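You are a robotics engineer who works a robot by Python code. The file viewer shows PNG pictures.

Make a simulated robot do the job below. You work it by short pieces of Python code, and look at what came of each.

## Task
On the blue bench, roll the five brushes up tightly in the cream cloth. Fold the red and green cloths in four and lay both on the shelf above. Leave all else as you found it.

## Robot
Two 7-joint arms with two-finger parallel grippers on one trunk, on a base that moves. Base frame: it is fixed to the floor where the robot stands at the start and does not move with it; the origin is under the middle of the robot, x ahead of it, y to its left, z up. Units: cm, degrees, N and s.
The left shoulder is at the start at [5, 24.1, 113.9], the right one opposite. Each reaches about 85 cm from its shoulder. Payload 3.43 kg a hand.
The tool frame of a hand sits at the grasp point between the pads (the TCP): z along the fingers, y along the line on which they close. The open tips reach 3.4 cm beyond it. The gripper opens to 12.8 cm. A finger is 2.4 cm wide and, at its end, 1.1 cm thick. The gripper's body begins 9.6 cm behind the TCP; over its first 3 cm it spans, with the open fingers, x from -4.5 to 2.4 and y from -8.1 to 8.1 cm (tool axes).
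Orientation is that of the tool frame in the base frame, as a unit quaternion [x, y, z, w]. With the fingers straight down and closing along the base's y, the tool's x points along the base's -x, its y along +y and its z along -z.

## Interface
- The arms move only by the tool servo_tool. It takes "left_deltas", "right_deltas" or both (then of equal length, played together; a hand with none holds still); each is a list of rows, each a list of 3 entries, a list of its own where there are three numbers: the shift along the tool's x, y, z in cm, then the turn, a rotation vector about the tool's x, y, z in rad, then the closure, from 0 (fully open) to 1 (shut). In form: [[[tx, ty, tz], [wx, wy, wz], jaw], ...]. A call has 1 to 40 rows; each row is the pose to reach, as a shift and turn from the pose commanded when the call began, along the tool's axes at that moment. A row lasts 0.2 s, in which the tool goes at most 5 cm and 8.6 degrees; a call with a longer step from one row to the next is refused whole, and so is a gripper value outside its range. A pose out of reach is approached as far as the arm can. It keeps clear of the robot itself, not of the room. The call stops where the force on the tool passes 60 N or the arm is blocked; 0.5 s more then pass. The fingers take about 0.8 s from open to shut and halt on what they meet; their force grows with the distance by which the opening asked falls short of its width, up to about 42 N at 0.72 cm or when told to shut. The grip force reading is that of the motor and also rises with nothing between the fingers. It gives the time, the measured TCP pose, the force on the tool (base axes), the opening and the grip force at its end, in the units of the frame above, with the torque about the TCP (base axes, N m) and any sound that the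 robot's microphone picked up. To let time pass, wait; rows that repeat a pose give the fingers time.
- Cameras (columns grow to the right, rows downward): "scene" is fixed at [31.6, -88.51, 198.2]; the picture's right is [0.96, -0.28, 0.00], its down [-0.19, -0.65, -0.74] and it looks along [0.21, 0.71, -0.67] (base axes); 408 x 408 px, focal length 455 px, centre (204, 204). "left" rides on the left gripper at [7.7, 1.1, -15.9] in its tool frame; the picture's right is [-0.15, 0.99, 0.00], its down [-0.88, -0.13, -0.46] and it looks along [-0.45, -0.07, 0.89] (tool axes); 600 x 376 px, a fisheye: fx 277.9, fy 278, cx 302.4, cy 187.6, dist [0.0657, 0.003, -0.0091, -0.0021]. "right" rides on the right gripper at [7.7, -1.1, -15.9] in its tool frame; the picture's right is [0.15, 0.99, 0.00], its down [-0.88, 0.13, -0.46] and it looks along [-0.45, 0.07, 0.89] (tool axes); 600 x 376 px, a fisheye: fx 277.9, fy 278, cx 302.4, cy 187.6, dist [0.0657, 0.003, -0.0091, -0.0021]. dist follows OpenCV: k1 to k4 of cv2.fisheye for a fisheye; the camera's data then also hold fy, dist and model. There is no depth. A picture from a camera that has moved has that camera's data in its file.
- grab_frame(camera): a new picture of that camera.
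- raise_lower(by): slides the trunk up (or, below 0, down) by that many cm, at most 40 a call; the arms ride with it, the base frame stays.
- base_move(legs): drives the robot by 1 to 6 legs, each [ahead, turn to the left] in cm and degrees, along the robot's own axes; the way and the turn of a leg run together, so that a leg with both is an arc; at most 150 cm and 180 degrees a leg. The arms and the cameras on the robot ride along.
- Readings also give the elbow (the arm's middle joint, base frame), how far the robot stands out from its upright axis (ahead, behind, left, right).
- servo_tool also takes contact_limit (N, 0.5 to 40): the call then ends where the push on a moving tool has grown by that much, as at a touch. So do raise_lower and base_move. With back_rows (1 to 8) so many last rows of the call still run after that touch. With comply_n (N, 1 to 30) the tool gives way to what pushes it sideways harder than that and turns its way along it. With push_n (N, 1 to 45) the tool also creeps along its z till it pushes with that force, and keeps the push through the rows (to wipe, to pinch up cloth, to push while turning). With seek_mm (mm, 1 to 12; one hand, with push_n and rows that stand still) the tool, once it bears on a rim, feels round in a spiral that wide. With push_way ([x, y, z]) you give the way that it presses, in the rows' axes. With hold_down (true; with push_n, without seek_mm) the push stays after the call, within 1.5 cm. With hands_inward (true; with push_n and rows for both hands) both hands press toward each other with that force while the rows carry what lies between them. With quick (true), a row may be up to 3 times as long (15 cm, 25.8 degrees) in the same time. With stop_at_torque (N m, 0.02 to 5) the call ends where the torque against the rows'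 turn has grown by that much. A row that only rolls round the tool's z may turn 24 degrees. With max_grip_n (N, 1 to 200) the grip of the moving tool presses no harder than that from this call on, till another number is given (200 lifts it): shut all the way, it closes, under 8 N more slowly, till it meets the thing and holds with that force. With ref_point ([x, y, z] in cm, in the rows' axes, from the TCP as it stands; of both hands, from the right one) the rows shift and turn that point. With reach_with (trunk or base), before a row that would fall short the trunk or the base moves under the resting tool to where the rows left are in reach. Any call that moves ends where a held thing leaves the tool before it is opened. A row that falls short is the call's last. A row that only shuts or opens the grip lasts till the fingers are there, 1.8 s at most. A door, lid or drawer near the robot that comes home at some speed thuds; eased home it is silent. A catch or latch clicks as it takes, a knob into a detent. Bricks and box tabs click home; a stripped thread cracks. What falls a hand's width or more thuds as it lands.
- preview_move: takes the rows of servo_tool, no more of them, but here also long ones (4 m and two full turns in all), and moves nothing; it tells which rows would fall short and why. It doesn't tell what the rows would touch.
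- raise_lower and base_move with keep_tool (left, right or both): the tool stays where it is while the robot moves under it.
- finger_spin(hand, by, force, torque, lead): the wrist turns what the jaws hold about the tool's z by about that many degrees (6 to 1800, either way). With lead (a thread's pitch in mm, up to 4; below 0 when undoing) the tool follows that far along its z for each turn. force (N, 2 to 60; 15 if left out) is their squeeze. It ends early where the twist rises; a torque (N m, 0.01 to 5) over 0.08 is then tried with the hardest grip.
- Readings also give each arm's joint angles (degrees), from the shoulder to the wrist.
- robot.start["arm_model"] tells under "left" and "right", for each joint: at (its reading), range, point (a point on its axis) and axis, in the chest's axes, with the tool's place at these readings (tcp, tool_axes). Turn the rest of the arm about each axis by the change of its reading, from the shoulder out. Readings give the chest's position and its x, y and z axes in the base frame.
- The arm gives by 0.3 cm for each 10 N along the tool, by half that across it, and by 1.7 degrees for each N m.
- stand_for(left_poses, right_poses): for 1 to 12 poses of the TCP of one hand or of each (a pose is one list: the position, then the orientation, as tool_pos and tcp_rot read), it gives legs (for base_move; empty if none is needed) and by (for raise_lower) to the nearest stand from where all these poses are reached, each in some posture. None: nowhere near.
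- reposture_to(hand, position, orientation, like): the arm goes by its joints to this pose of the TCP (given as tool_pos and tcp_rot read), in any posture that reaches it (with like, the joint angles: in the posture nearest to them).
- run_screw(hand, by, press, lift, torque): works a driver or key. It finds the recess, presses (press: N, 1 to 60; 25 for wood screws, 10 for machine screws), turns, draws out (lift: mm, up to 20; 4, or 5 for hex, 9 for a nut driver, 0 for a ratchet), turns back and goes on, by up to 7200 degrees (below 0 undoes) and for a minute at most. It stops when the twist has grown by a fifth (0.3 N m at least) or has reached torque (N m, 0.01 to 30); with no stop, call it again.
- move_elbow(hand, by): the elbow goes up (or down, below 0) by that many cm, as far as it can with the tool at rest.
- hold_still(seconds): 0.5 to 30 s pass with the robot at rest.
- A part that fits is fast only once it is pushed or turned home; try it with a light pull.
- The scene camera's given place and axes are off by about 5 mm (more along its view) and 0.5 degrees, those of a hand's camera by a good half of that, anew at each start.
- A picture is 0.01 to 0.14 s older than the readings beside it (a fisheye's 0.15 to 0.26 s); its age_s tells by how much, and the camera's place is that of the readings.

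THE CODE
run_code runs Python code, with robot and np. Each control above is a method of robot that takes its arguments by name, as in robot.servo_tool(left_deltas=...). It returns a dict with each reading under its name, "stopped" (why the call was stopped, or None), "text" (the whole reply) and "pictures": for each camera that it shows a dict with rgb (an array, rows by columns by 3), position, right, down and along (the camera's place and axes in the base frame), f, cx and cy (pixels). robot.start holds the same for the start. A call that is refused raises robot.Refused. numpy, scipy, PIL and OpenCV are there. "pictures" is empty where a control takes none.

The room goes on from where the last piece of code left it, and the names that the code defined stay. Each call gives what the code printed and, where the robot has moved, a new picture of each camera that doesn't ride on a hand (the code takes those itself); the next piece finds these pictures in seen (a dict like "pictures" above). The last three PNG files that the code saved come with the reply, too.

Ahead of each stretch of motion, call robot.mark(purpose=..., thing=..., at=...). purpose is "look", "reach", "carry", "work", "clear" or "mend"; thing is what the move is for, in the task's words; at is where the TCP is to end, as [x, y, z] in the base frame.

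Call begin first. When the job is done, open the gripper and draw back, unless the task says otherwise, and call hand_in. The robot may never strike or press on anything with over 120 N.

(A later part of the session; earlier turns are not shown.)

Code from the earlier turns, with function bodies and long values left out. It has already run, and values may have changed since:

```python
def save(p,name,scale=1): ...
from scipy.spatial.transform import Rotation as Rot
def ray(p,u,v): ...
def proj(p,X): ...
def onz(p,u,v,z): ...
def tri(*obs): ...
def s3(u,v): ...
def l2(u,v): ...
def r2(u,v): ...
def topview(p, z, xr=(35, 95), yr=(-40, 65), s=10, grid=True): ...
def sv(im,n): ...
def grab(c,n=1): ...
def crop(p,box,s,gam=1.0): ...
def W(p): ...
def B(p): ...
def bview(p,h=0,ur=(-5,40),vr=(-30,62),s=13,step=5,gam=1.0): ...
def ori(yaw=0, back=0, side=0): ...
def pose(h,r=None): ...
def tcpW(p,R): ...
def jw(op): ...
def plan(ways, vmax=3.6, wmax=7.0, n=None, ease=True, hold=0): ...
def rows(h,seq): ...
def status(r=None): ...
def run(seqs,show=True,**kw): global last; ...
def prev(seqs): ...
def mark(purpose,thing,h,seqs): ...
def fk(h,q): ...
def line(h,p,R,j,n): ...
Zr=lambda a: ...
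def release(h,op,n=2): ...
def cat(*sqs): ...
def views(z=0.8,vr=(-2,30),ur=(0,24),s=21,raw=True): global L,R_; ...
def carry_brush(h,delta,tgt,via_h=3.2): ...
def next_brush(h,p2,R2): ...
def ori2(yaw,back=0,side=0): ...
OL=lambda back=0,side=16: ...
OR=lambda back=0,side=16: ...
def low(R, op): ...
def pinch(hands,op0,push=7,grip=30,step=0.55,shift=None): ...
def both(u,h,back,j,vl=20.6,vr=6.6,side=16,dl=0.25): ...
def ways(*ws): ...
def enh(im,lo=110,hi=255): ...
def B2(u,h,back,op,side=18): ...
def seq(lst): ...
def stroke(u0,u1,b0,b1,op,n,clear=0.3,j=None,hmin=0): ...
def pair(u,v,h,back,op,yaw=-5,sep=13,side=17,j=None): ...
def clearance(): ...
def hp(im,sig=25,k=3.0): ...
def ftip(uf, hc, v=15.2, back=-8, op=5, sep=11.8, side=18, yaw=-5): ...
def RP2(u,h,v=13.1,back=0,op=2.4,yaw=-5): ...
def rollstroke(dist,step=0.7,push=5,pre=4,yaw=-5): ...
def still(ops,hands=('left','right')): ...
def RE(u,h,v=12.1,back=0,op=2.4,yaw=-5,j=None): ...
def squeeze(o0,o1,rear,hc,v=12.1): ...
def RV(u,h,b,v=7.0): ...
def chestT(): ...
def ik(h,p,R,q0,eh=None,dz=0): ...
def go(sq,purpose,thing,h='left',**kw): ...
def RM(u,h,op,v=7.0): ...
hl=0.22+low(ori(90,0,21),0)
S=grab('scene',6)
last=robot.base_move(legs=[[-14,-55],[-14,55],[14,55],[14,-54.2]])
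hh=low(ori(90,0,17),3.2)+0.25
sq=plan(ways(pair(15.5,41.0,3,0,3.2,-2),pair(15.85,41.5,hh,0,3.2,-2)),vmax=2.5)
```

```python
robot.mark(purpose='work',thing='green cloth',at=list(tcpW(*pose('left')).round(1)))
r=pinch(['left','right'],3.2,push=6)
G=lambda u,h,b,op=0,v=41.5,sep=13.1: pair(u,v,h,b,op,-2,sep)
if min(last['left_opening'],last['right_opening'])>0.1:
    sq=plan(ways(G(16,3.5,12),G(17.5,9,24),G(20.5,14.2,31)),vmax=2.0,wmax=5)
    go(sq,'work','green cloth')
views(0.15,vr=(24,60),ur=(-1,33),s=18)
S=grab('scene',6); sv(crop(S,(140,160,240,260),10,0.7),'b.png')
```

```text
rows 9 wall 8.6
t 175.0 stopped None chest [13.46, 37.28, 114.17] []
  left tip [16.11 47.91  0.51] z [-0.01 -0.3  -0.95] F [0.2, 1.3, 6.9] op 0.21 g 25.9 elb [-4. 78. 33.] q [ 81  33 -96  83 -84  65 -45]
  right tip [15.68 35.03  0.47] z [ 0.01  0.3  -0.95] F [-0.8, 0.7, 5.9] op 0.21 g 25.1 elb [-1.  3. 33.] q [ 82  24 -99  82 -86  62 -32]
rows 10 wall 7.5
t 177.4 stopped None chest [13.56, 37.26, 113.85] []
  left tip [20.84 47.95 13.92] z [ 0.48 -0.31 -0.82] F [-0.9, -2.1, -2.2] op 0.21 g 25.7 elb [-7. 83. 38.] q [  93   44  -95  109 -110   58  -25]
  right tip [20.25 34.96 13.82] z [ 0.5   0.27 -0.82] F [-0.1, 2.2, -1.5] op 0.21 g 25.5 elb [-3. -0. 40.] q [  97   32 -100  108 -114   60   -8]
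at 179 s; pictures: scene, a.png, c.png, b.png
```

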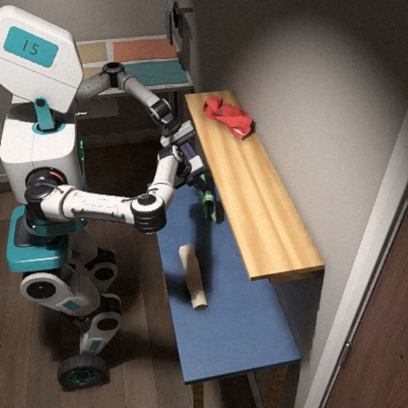

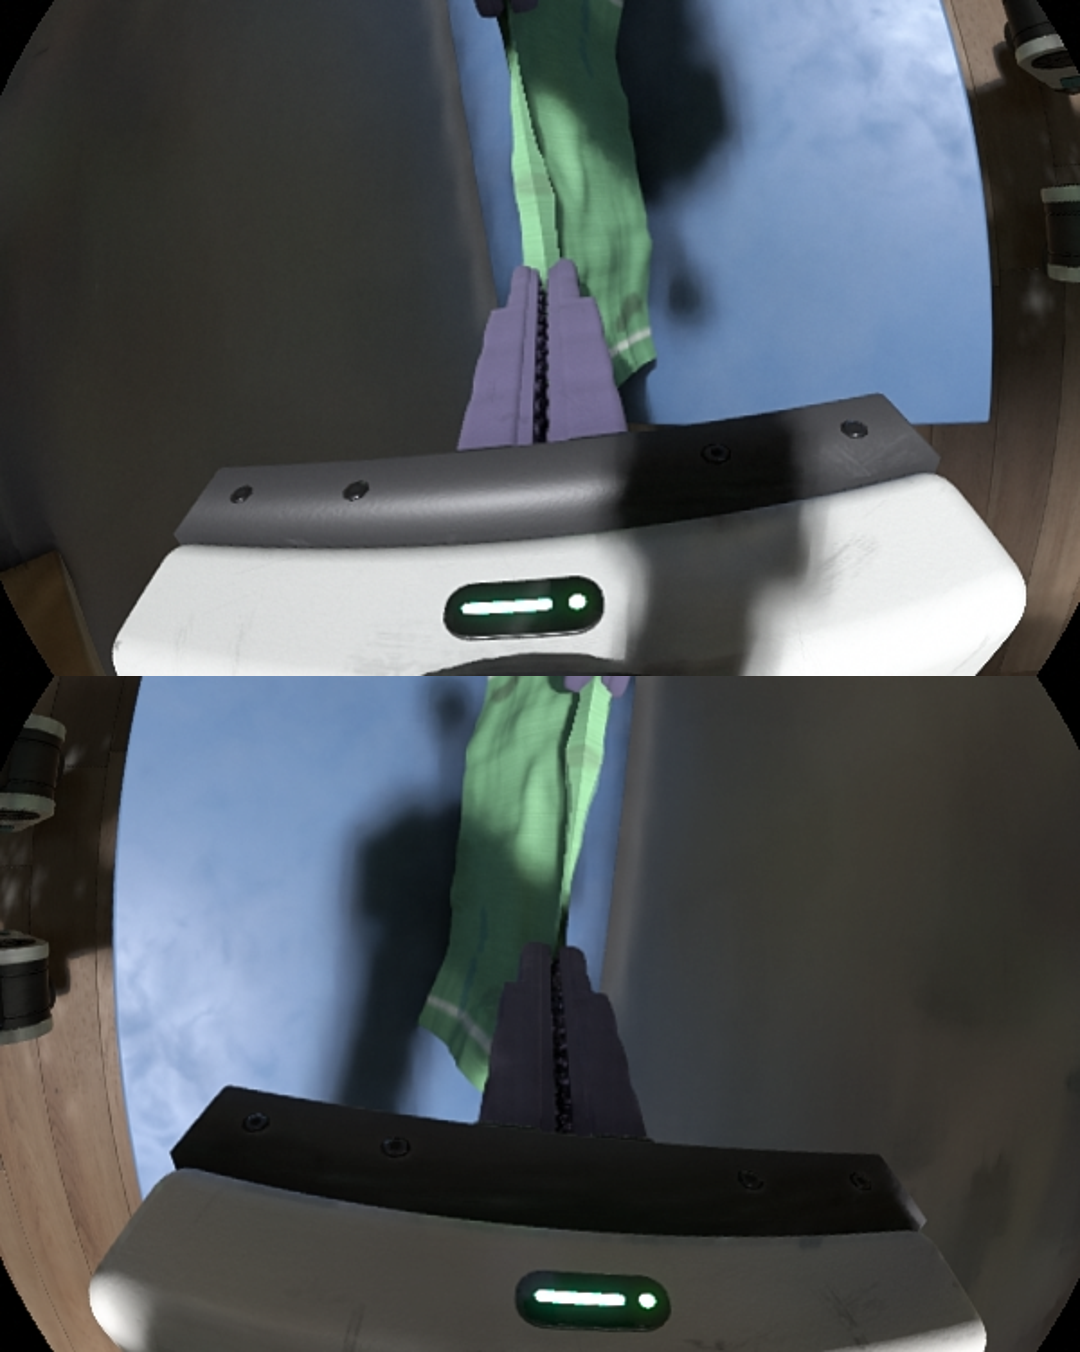

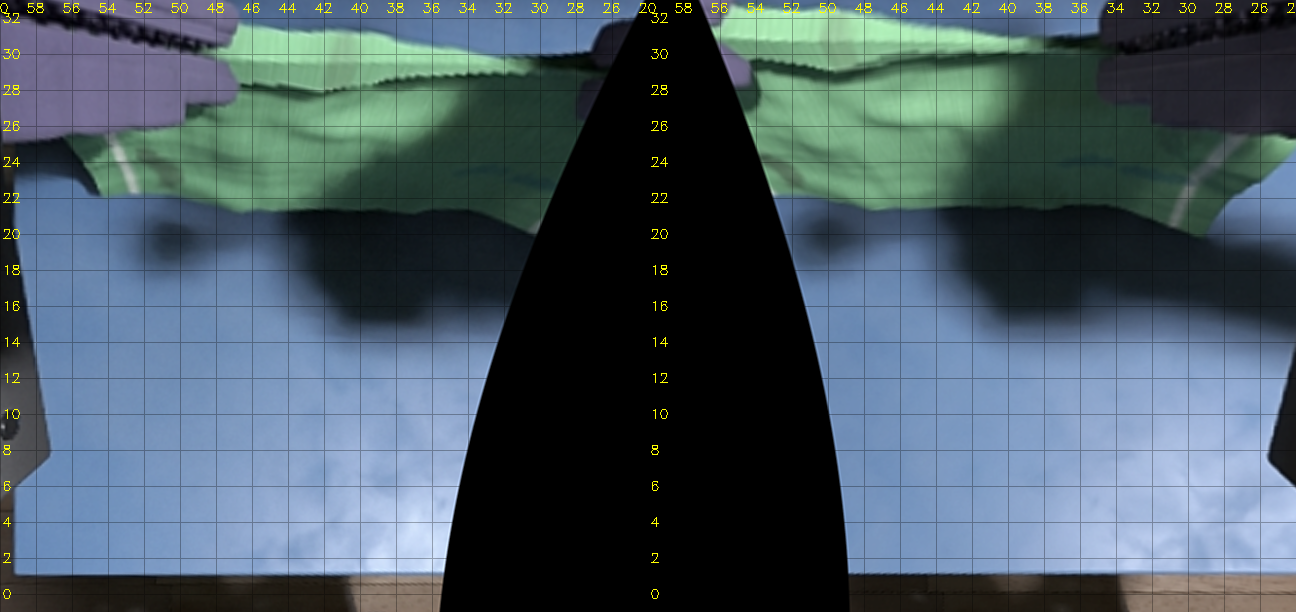

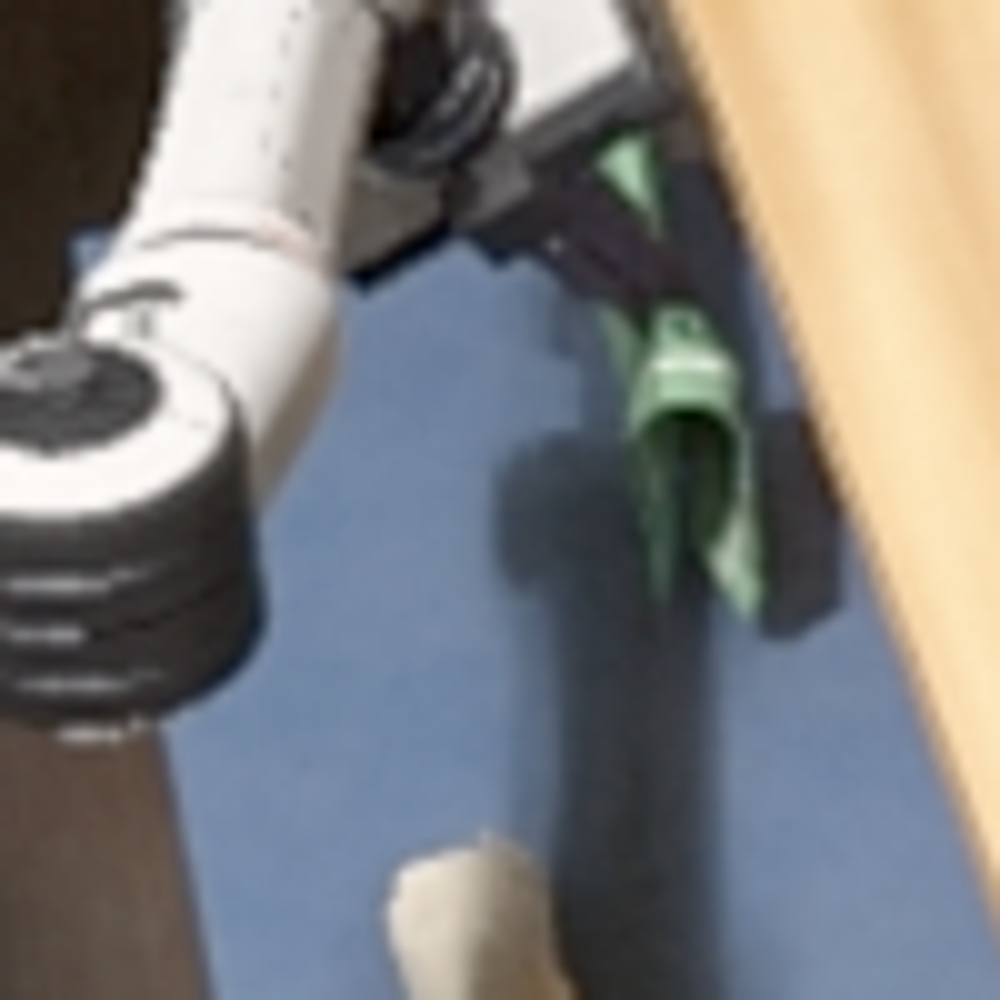

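```python
sq=plan(ways(G(18,11.6,32),G(13.2,6.3,34),G(9.2,2.5,35),G(7.4,1.6,35)),vmax=1.6)
go(sq,'work','green cloth')
robot.mark(purpose='clear',thing='green cloth',at=list(tcpW(*G(5,7,20)['left'][:2]).round(1)))
run(seq([G(7.5,1.95,35,1.6)]),show=False)
sq=plan(ways(G(5.6,2.7,33,1.8),G(5,5,26,2.5),G(9,9,12,3,sep=16)),vmax=2.2); run(sq)
views(0.3,vr=(24,60),ur=(-1,33),s=18)
```

```text
rows 14 wall 11.4
t 182.2 stopped None chest [13.56, 37.27, 114.17] []
  left tip [ 7.54 48.1   1.65] z [ 0.53 -0.31 -0.79] F [1.9, -4.0, 0.5] op 0.21 g 25.3 elb [-11.  85.  30.] q [  71   52 -104  133 -154   60    2]
  right tip [ 7.16 35.03  1.58] z [ 0.56  0.28 -0.78] F [-0.1, 3.4, -1.1] op 0.21 g 25.2 elb [-4. -1. 31.] q [  78   33 -110  129 -156   70   20]
rows 8 wall 2.7
t 185.1 stopped None chest [13.54, 37.27, 114.53] []
  left tip [ 9.3  49.46  9.  ] z [ 0.19 -0.3  -0.94] F [0.7, -0.4, 0.3] op 2.9 g 0.0 elb [-9. 85. 37.] q [ 88  50 -94 118 -98  65 -24]
  right tip [ 8.66 33.53  9.02] z [ 0.21  0.29 -0.94] F [0.3, 0.7, -1.1] op 2.9 g 0.0 elb [-4. -3. 38.] q [  92   37  -98  117 -101   64   -8]
at 185 s; pictures: scene, a.png, c.png
```

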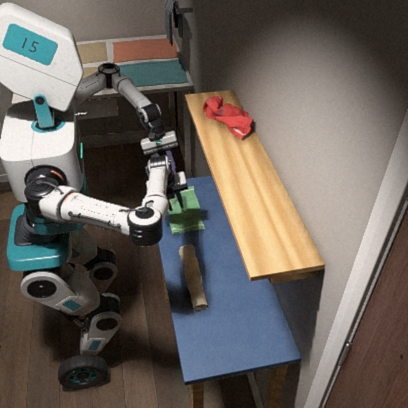

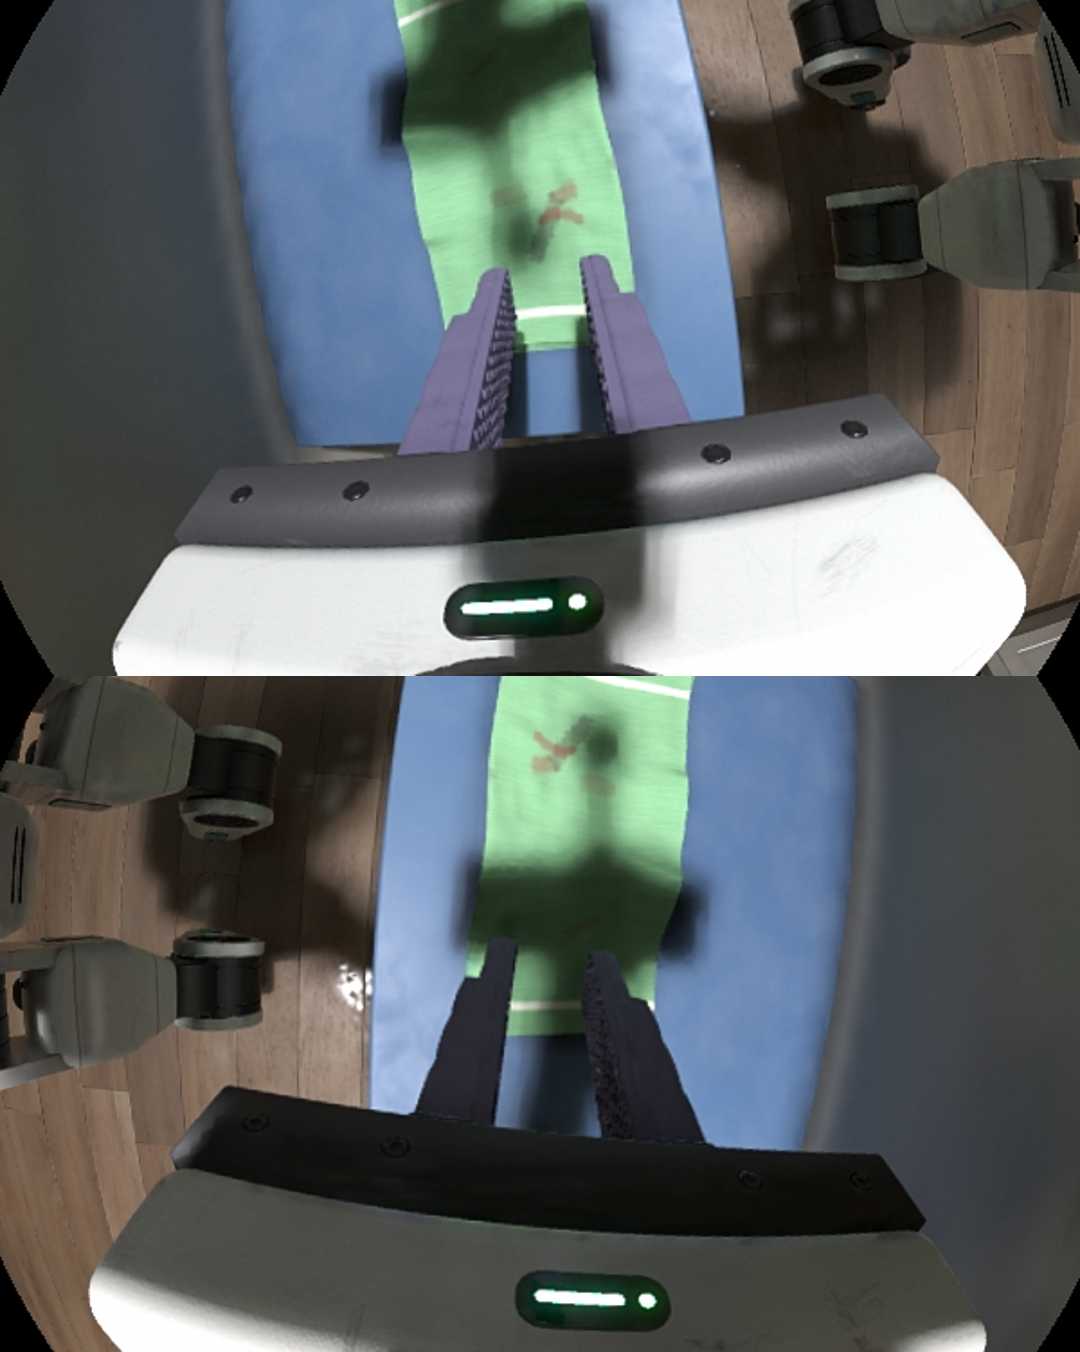

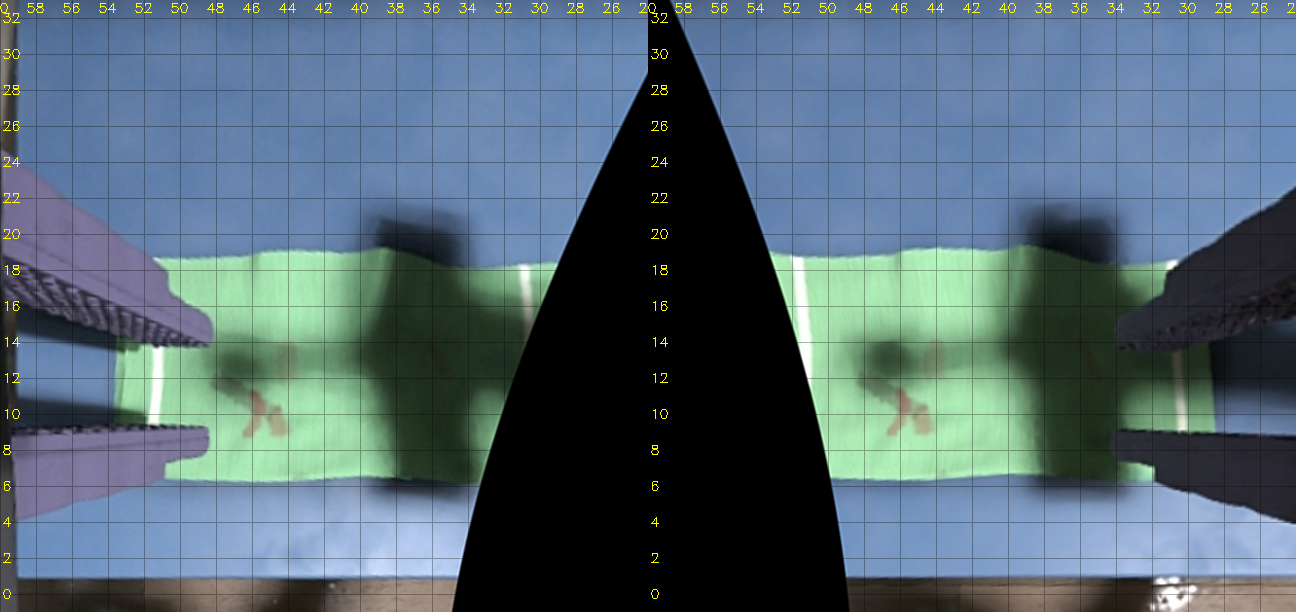

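```python
def pv(h,wps):
    r=robot.preview_move(**{h+'_deltas':rows(h,[(np.array(p,float),R,0.7) for p,R in wps])}); return r['text']
def iks(h,wps,dz=0):
    q=np.array(last[h+'_joint angles'],float)
    for p,R in wps:
        q,e,el,w=ik(h,p,R,q,dz=dz); print('  ',p,q.round(0),round(e,2),'el',el.round(0),'wr',w.round(0))
Rx=lambda a: Rot.from_euler('x',a,degrees=True); Ry=lambda a: Rot.from_euler('y',a,degrees=True)
for yaw in (0,180):
    Rp=ori(yaw,28)
    w=[((12.6,41,4),Rp),((8,41,16),Rp),((6,32,40),Rp),((8,28,55),Rp),((25,27,54),Rx(10)*Rp),((25,21,47),Rx(25)*Rp),((25,14,42),Rx(35)*Rp)]
    print('right no turn',yaw,pv('right',w)); iks('right',w,8)
Rp=ori(180,17)
w=[((12.6,41,4),Rp),((8,41,16),Rp),((6,32,40),ori(-130,25,-10)),((8,22,55),ori(-90,35,-17)),((30,20,54),ori(-90,40,-17)),((25,20,47),ori(-90,40,-17)),((19.5,20,42),ori(-90,40,-17))]
print('right turn',pv('right',w)); iks('right',w,8)
```

```text
right no turn 0 every row is in reach
   (12.6, 41, 4) [  92.   -2. -126.   95. -123.   62.  -66.] 0.0 el [ 1. 17. 45.] wr [-0. 41. 28.]
   (8, 41, 16) [ 106.    3. -114.  112. -111.   72.  -65.] 0.0 el [-0. 15. 53.] wr [-5. 41. 40.]
   (6, 32, 40) [128.  27. -90. 118. -80.  90. -88.] 0.0 el [-8.  2. 63.] wr [-7. 32. 64.]
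   (8, 28, 55) [ 137.   28.  -83.   95.  -71.  104. -109.] 0.0 el [-11.   1.  66.] wr [-5. 28. 79.]
   (25, 27, 54) [ 125.   22.  -87.   64.  -80.   92. -132.] 0.0 el [-6.  4. 63.] wr [12. 23. 77.]
   (25, 21, 47) [ 115.   44.  -85.   83.  -77.   78. -131.] 0.0 el [-9. -6. 56.] wr [12. 11. 69.]
   (25, 14, 42) [ 106.   59.  -83.   86.  -70.   69. -142.] 0.0 el [-13. -11.  51.] wr [12.  0. 62.]
right no turn 180 every row is in reach
   (12.6, 41, 4) [  62.    9.  -93.   95. -146.   85.   90.] 0.0 el [-3. 11. 31.] wr [-0. 41. 28.]
   (8, 41, 16) [  70.    9.  -84.  112. -135.  104.   95.] 0.0 el [-1. 11. 35.] wr [-5. 41. 40.]
   (6, 32, 40) [  93.   16.  -54.  118. -101.  125.   91.] 0.0 el [ 0.  7. 48.] wr [-7. 32. 64.]
   (8, 28, 55) [111.  16. -46.  95. -95. 132.  74.] 0.0 el [-2.  7. 57.] wr [-5. 28. 79.]
   (25, 27, 54) [ 108.   16.  -53.   64. -109.  110.   46.] 0.0 el [-2.  7. 56.] wr [12. 23. 77.]
   (25, 21, 47) [  90.   34.  -43.   83. -102.  100.   49.] 0.0 el [-4. -2. 47.] wr [12. 11. 69.]
   (25, 14, 42) [ 75.  47. -34.  86. -94.  91.  41.] 0.0 el [-9. -8. 41.] wr [12.  0. 62.]
right turn every row is in reach
   (12.6, 41, 4) [  70.    8.  -96.   88. -126.   80.   85.] 0.0 el [-1. 12. 35.] wr [ 5. 41. 30.]
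   (8, 41, 16) [  80.   10.  -87.  104. -116.   94.   93.] 0.0 el [ 0. 11. 40.] wr [ 0. 41. 42.]
   (6, 32, 40) [ 99.  29. -60. 120. -91. 106.  37.] 0.0 el [-3.  0. 51.] wr [-5. 27. 64.]
   (8, 22, 55) [107.  43. -43. 109. -84. 112. -25.] 0.0 el [-8. -6. 54.] wr [-7. 14. 76.]
   (30, 20, 54) [ 104.   32.  -55.   71. -103.   92.  -59.] 0.0 el [-4. -1. 53.] wr [13. 12. 74.]
   (25, 20, 47) [  94.   44.  -54.   95. -102.   89.  -48.] 0.0 el [-7. -6. 48.] wr [ 8. 12. 67.]
   (19.5, 20, 42) [  87.   53.  -54.  113. -102.   86.  -39.] 0.0 el [-10. -10.  46.] wr [ 3. 12. 62.]
at 185 s; pictures: scene
```

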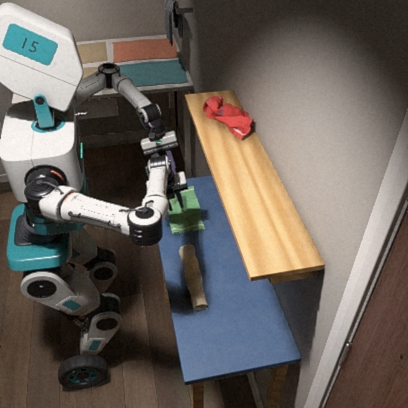

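```python
RG=Zr(-1)*ori(-180,17)
hh=low(RG,3.6)+0.4
sq=plan({'left':[((5,58,17),ori(115,15,8),jw(3)),((5,60,42),ori(160,30),jw(4)),((12,58,52),ori(180,35),jw(4))],
         'right':[((9.5,34.5,8),ori(-110,13,-12),jw(3.6)),((12.4,40.5,3.5),Zr(-1)*ori(-175,17),jw(3.6)),((12.6,41.05,hh),RG,jw(3.6))]})
go(sq,'reach','green cloth','right')
L=grab('left',3); R_=grab('right',2)
sv(np.vstack([crop(L,(0,0,600,376),1.8),crop(R_,(0,0,600,376),1.8)]),'a.png')
sv(np.hstack([bview(L,40,vr=(26,64),ur=(8,40),s=18,step=2),bview(R_,0.3,vr=(24,60),ur=(-1,31),s=18,step=2)]),'c.png')
```

```text
rows 19 wall 3.5
t 189.3 stopped None chest [13.55, 37.27, 114.12] []
  left tip [11.88 58.06 52.04] z [ 0.57  0.   -0.82] F [-1.7, 0.3, -1.0] op 3.92 g 0.1 elb [-15.  80.  57.] q [142  39 -86  90 -76 104  53]
  right tip [12.62 41.    0.72] z [ 0.29 -0.   -0.96] F [-0.1, 0.7, 0.4] op 3.6 g 0.0 elb [ 0. 12. 32.] q [  80    8  -98   92 -117   80   89]
at 189 s; pictures: scene, a.png, c.png
```

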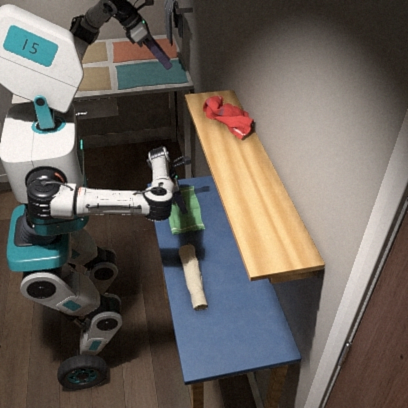

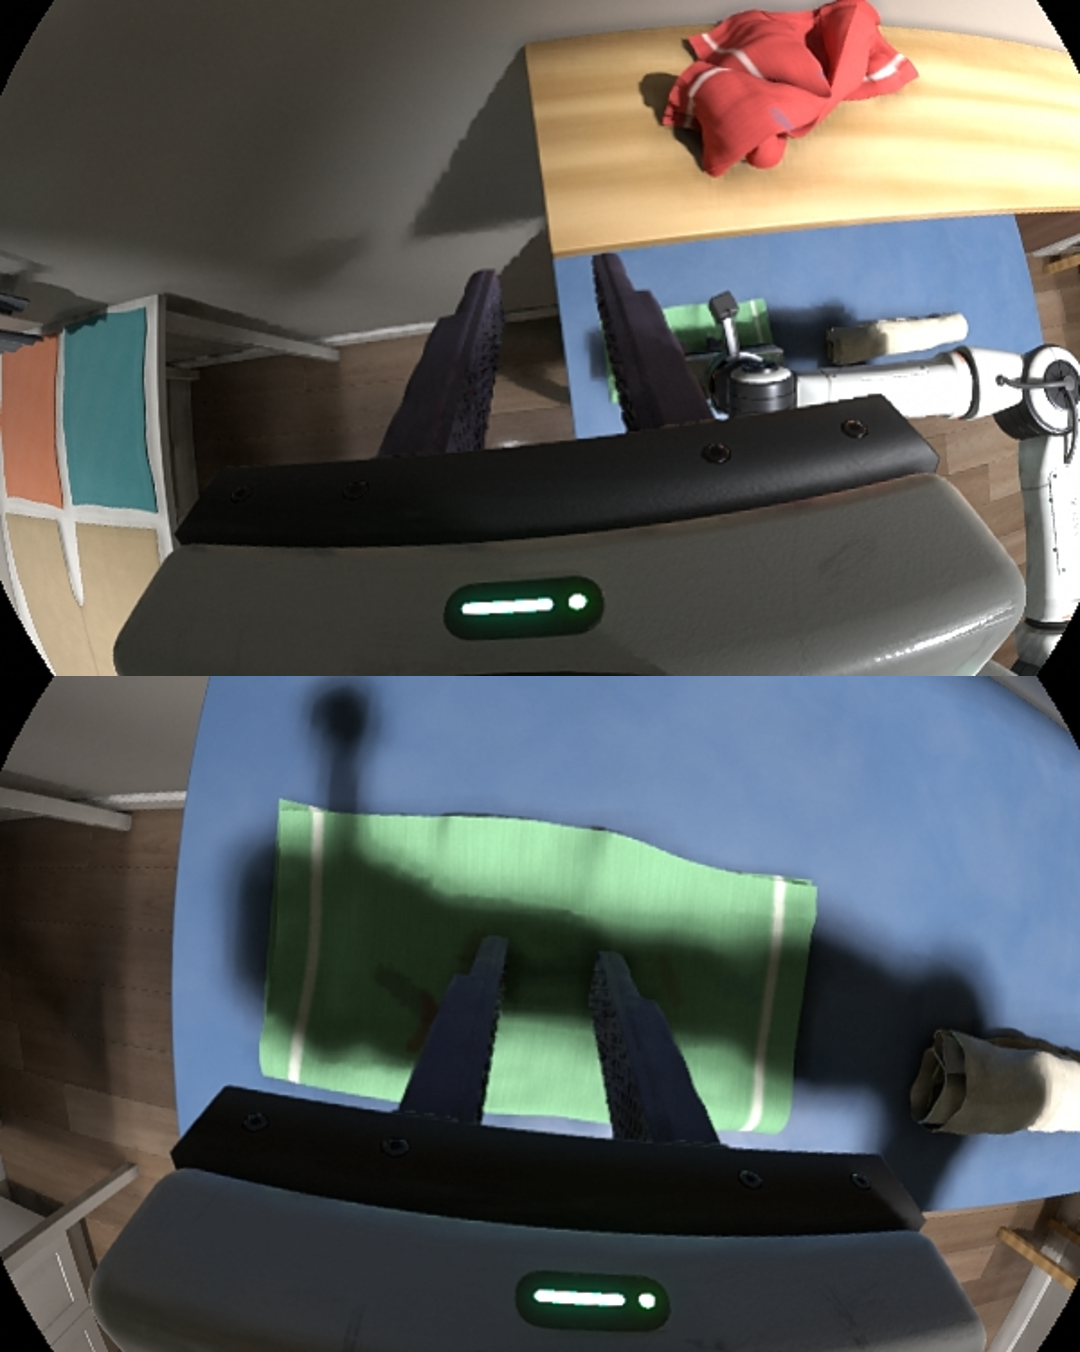

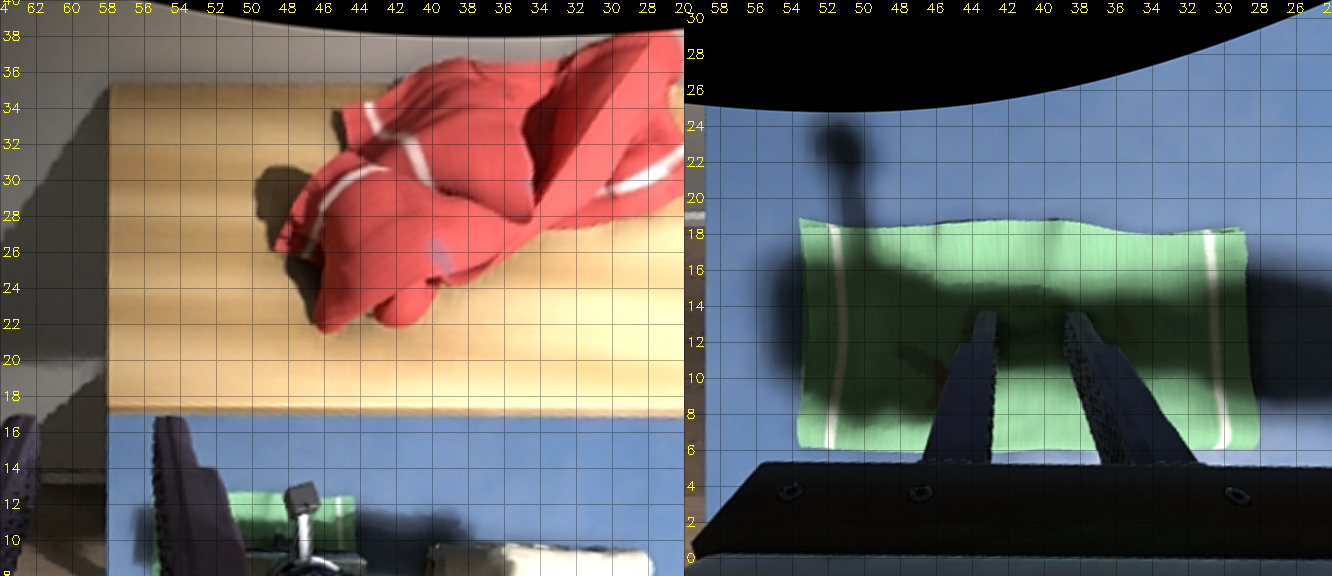

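```python
Lshelf=L
for a,b in (((556,284),(553,252)),((698,271),(527,45))):
    X,e=tri((S,a[0]/3-.33,a[1]/3-.33),(L,b[0]/1.8,b[1]/1.8)); print(B(X),e)
robot.mark(purpose='work',thing='green cloth',at=list(tcpW(*pose('right')).round(1)))
r=pinch(['right'],3.6,push=7)
if last['right_opening']>0.3:
    sq=plan({'right':[((12.3,41,4),RG,1),((9,41,15.5),RG,1)]},vmax=2.0)
    go(sq,'carry','green cloth','right')
L=grab('left',2); R_=grab('right',2)
sv(np.vstack([crop(L,(0,0,600,376),1.8),crop(R_,(0,0,600,376),1.8)]),'a.png')
S=grab('scene',6); sv(crop(S,(130,140,230,240),10,0.7),'b.png')
```

```text
[16.39 57.87 41.22] [0.66, 0.66]
[33.32 57.57 41.32] [0.49, 0.49]
rows 9 wall 10.9
t 193.5 stopped None chest [13.5, 37.27, 114.12] []
  left tip [11.85 58.05 52.05] z [ 0.57  0.   -0.82] F [-1.1, 0.0, 0.0] op 3.92 g 0.0 elb [-15.  80.  57.] q [142  39 -86  90 -77 104  53]
  right tip [12.69 41.08  0.55] z [ 0.3  -0.   -0.95] F [-0.3, 0.5, 8.2] op 0.24 g 26.5 elb [ 0. 12. 31.] q [  80    8  -98   92 -118   80   89]
at 194 s; pictures: scene, a.png, b.png
```

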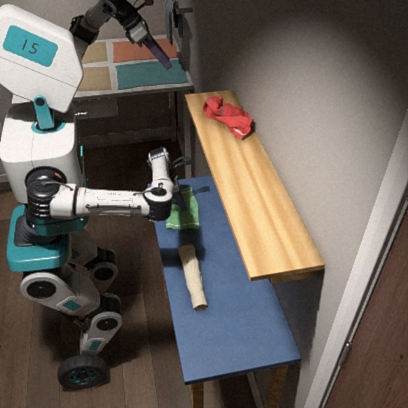

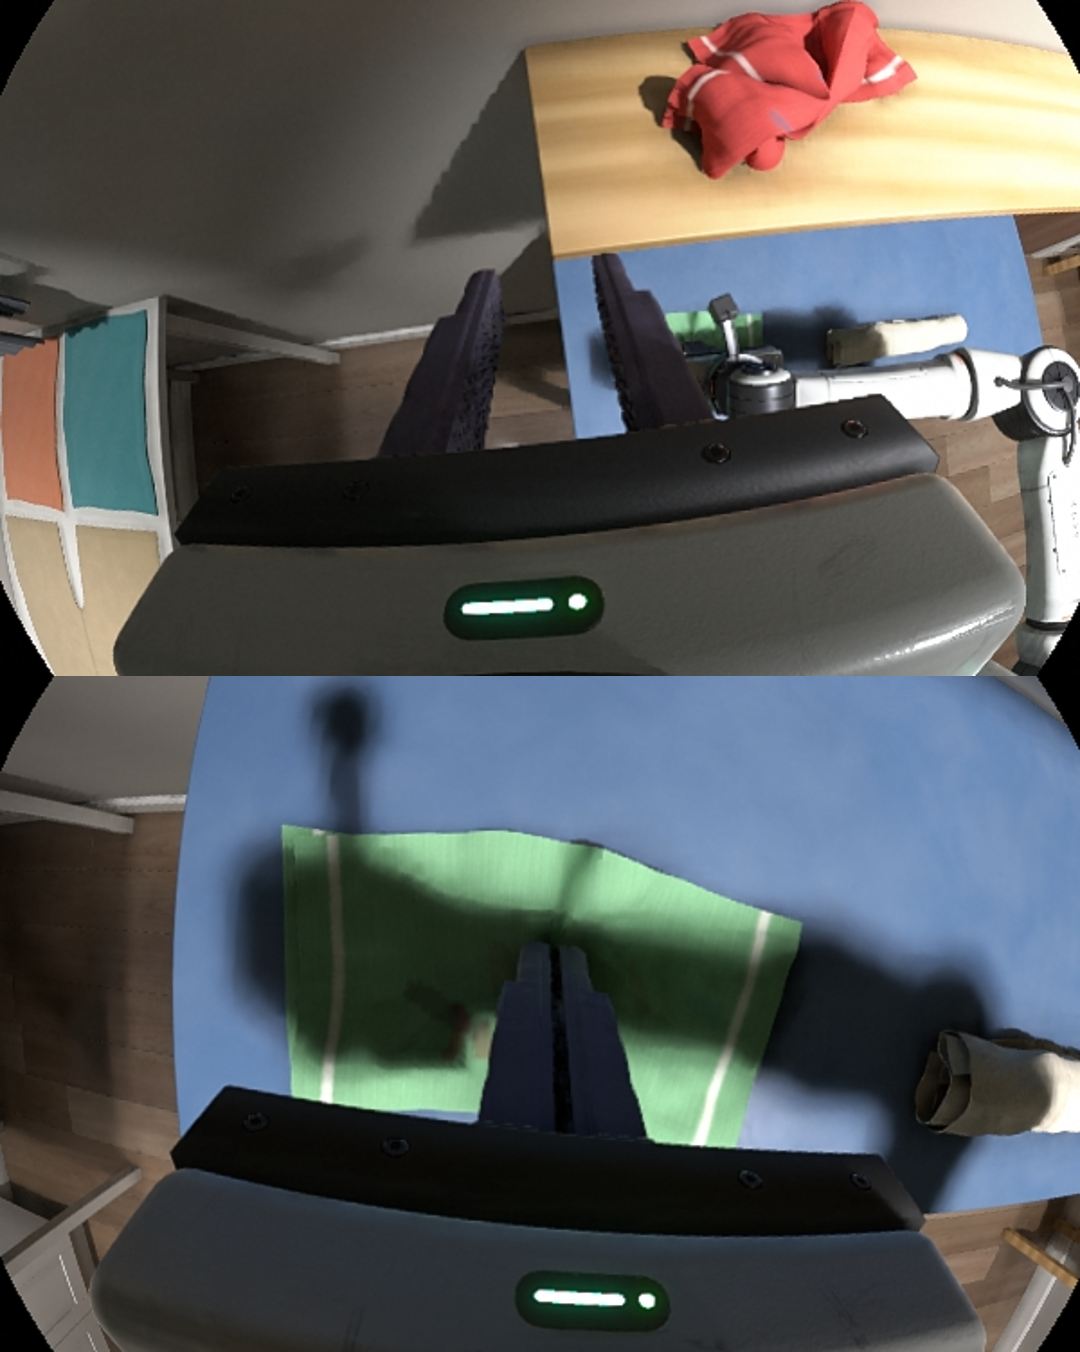

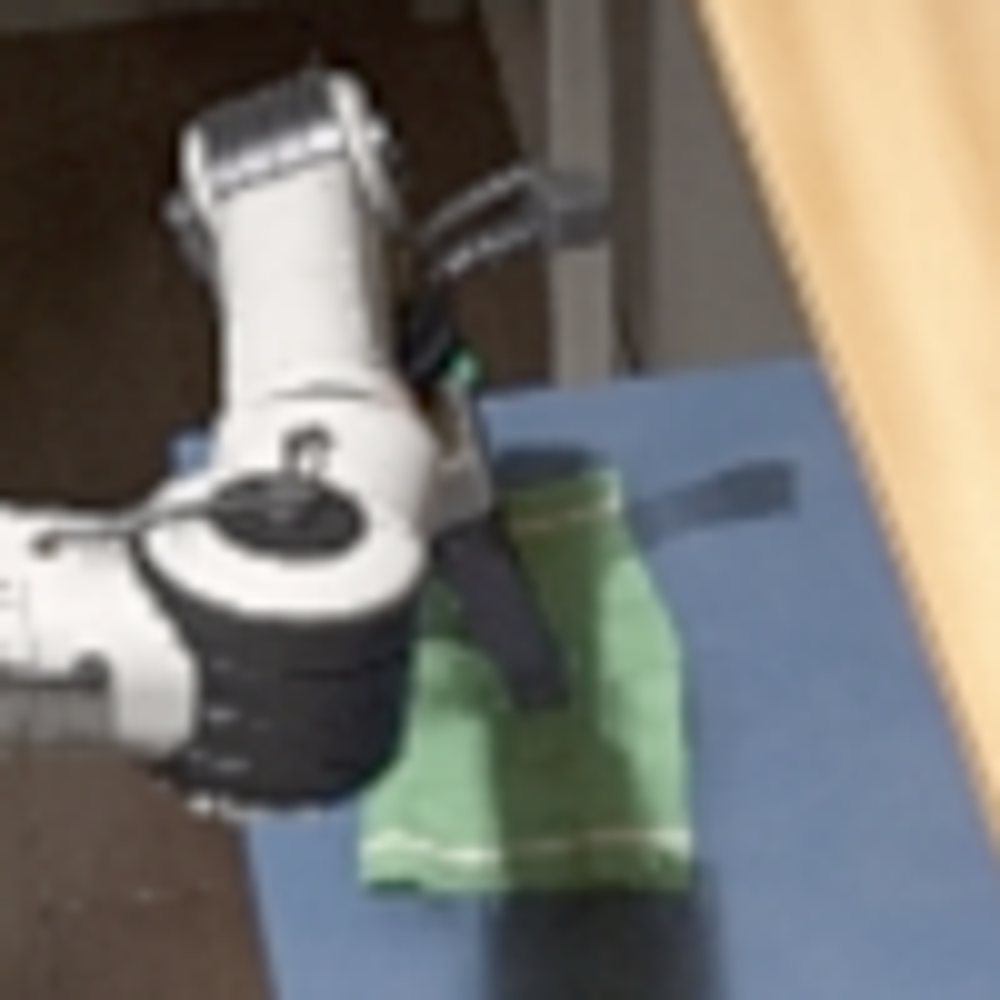

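```python
sq=plan({'right':[((12.4,41,5.5),RG,1)]},vmax=1.5)
go(sq,'carry','green cloth','right')
L=grab('left',2); R_=grab('right',4)
sv(crop(R_,(130,30,480,260),3.4,0.7),'a.png')
S=grab('scene',6); sv(crop(S,(150,170,220,240),14,0.7),'b.png')
```

```text
rows 6 wall 5.0
t 195.1 stopped None chest [13.56, 37.26, 114.12] []
  left tip [11.91 58.05 52.03] z [ 0.57  0.   -0.82] F [-1.3, 0.0, 0.3] op 3.92 g 0.1 elb [-15.  80.  57.] q [142  39 -86  90 -77 104  53]
  right tip [12.34 40.96  5.12] z [ 0.29 -0.01 -0.96] F [0.2, 0.5, 0.4] op 0.24 g 25.9 elb [ 1. 11. 34.] q [  84    8  -95   94 -113   85   89]
at 195 s; pictures: scene, a.png, b.png
```

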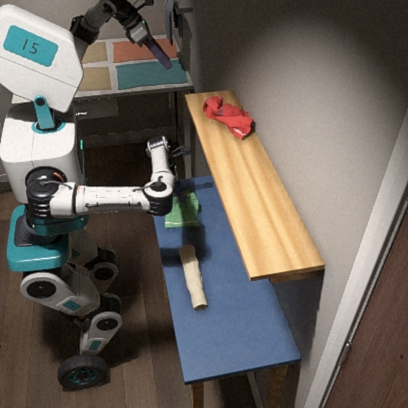

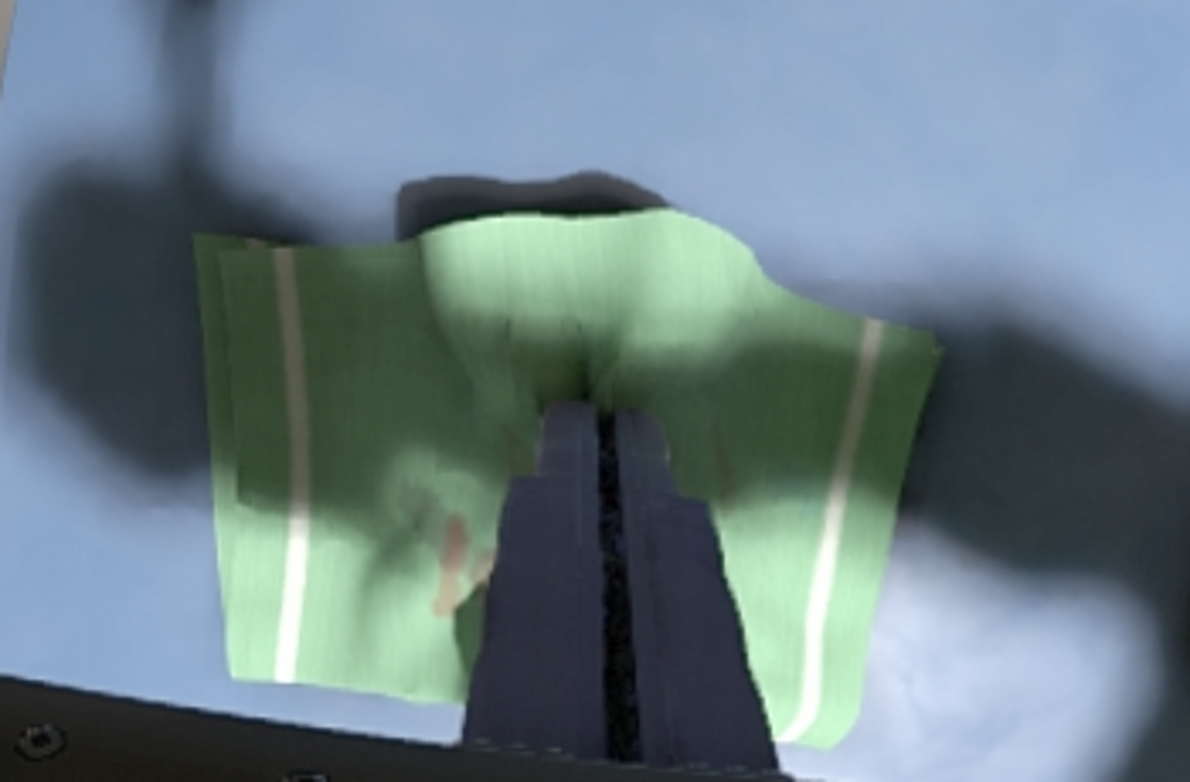

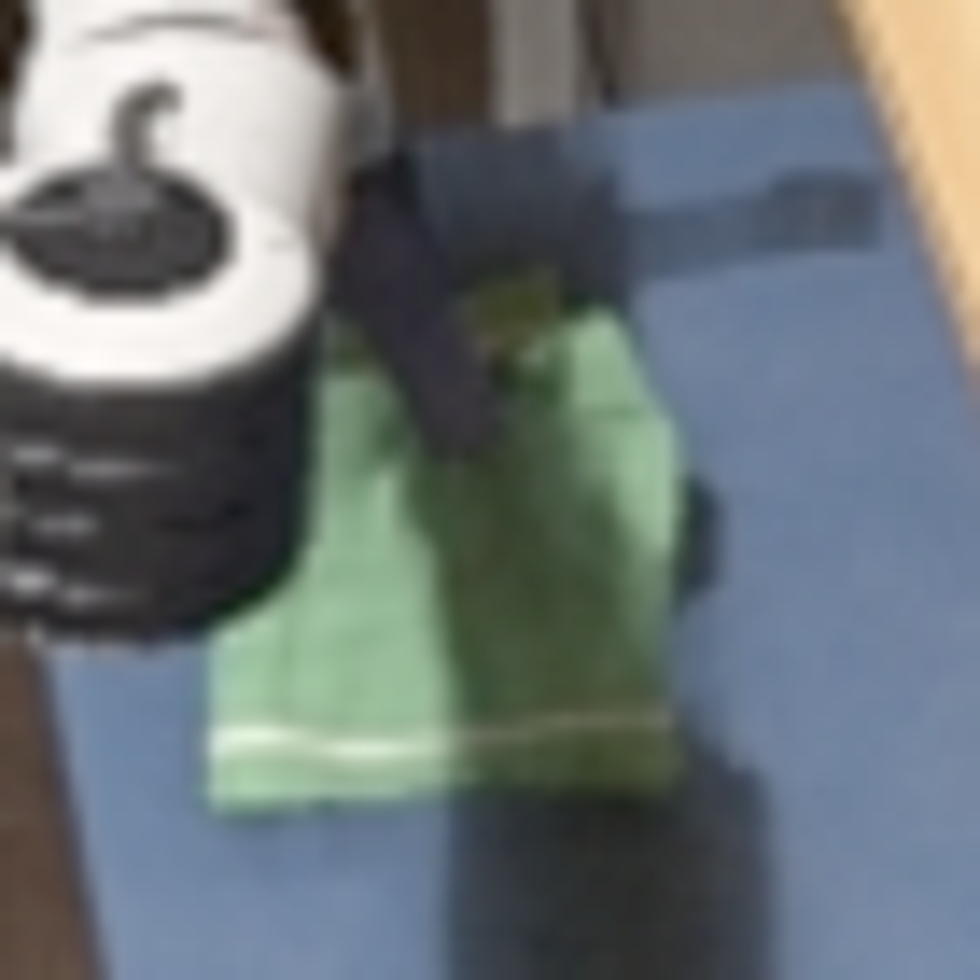

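```python
sq=plan({'right':[((11.5,41,10),RG,1),((8,40,17),RG,1)]},vmax=2.0)
go(sq,'carry','green cloth','right')
L=grab('left',2); R_=grab('right',4)
sv(np.vstack([crop(R_,(130,30,480,260),3.0,0.7),crop(L,(250,100,600,300),3.0,0.7)]),'a.png')
S=grab('scene',6); sv(crop(S,(135,150,225,240),11,0.7),'b.png')
```

```text
rows 9 wall 4.5
t 197.4 stopped None chest [13.56, 37.27, 114.12] []
  left tip [11.92 58.06 52.02] z [ 0.57  0.   -0.82] F [-1.5, 0.2, 0.2] op 3.92 g 0.1 elb [-15.  80.  57.] q [142  39 -86  90 -77 104  53]
  right tip [ 8.01 40.03 17.01] z [ 0.29 -0.01 -0.96] F [-0.6, 0.4, -0.3] op 0.24 g 26.0 elb [ 1. 10. 40.] q [  95   11  -84  105 -101   97   94]
at 198 s; pictures: scene, a.png, b.png
```

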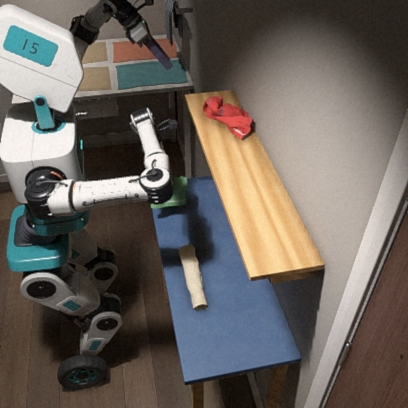

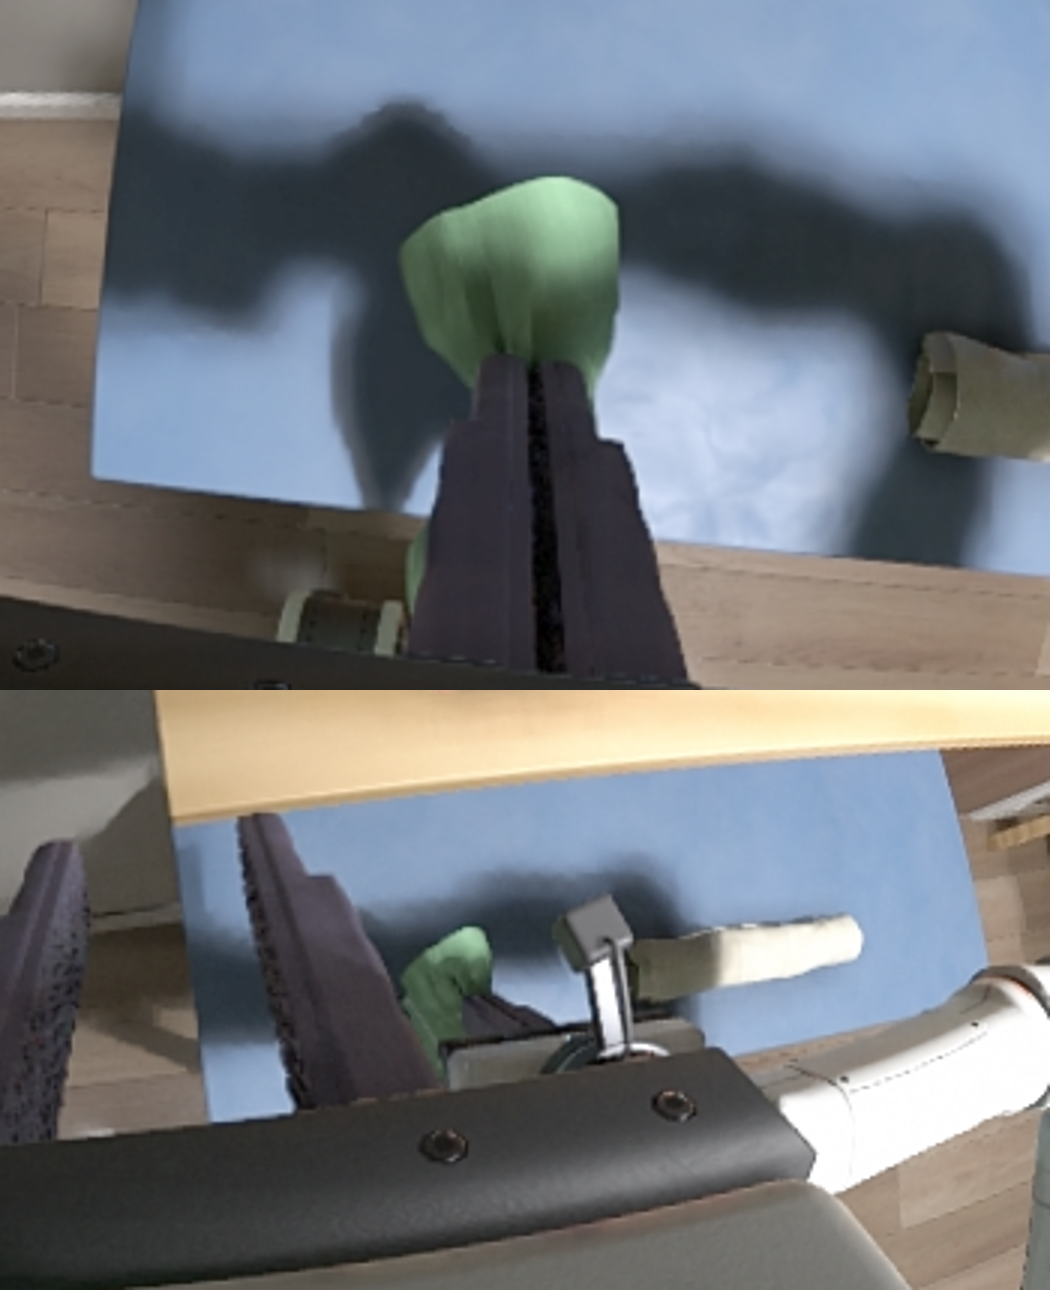

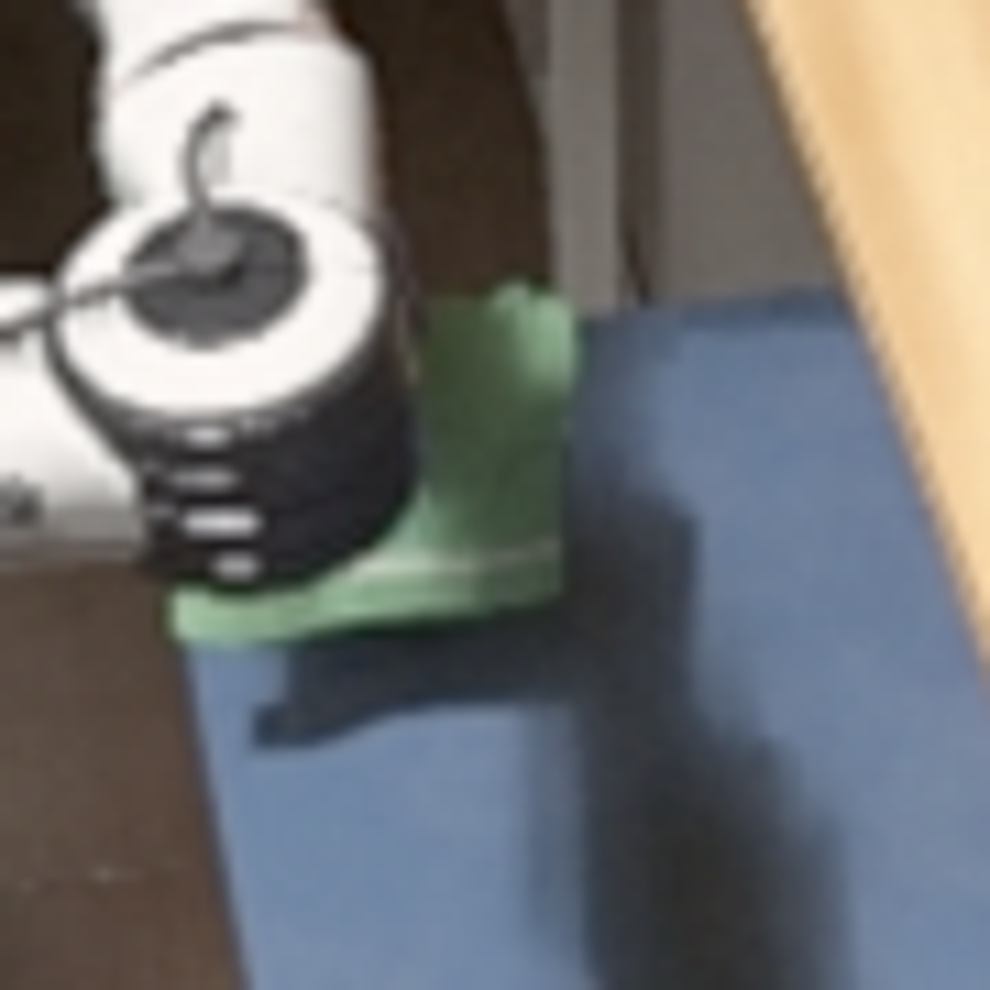

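```python
HS=41.0
RS=lambda b: ori(-90,b,-17)
sq=plan({'right':[((6,31,34),ori(-148,20,-5),1),((7,17,54),ori(-102,32,-14),1),((18,11,57),RS(36),1),((31.2,10,55),RS(38),1)]},vmax=3.2,wmax=6)
go(sq,'carry','green cloth','right'); clearance()
L=grab('left',2); R_=grab('right',3)
sv(np.vstack([crop(L,(0,0,600,376),1.8),crop(R_,(0,0,600,376),1.8)]),'a.png')
S=grab('scene',6); sv(crop(S,(190,70,300,190),9,0.8),'b.png')
```

```text
rows 25 wall 17.5
t 203.6 stopped None chest [13.55, 37.24, 114.15] []
  left tip [11.9  58.01 52.03] z [ 0.57 -0.   -0.82] F [0.2, 0.5, 0.3] op 3.92 g 0.0 elb [-15.  80.  57.] q [142  39 -86  91 -77 104  53]
  right tip [31.22 10.01 54.98] z [ 0.59  0.29 -0.75] F [-1.5, 2.8, -1.0] op 0.24 g 26.2 elb [-7.  4. 55.] q [128  22 -78  23 -84  94 -89]
left fit [0.03 1.  ] elbow [-15.  80.  57.] wrist [-4. 58. 74.] axis to shelf 35.0
right fit [0.06 1.  ] elbow [-7.  4. 55.] wrist [15.  2. 75.] axis to shelf 26.9
at 204 s; pictures: scene, a.png, b.png
```

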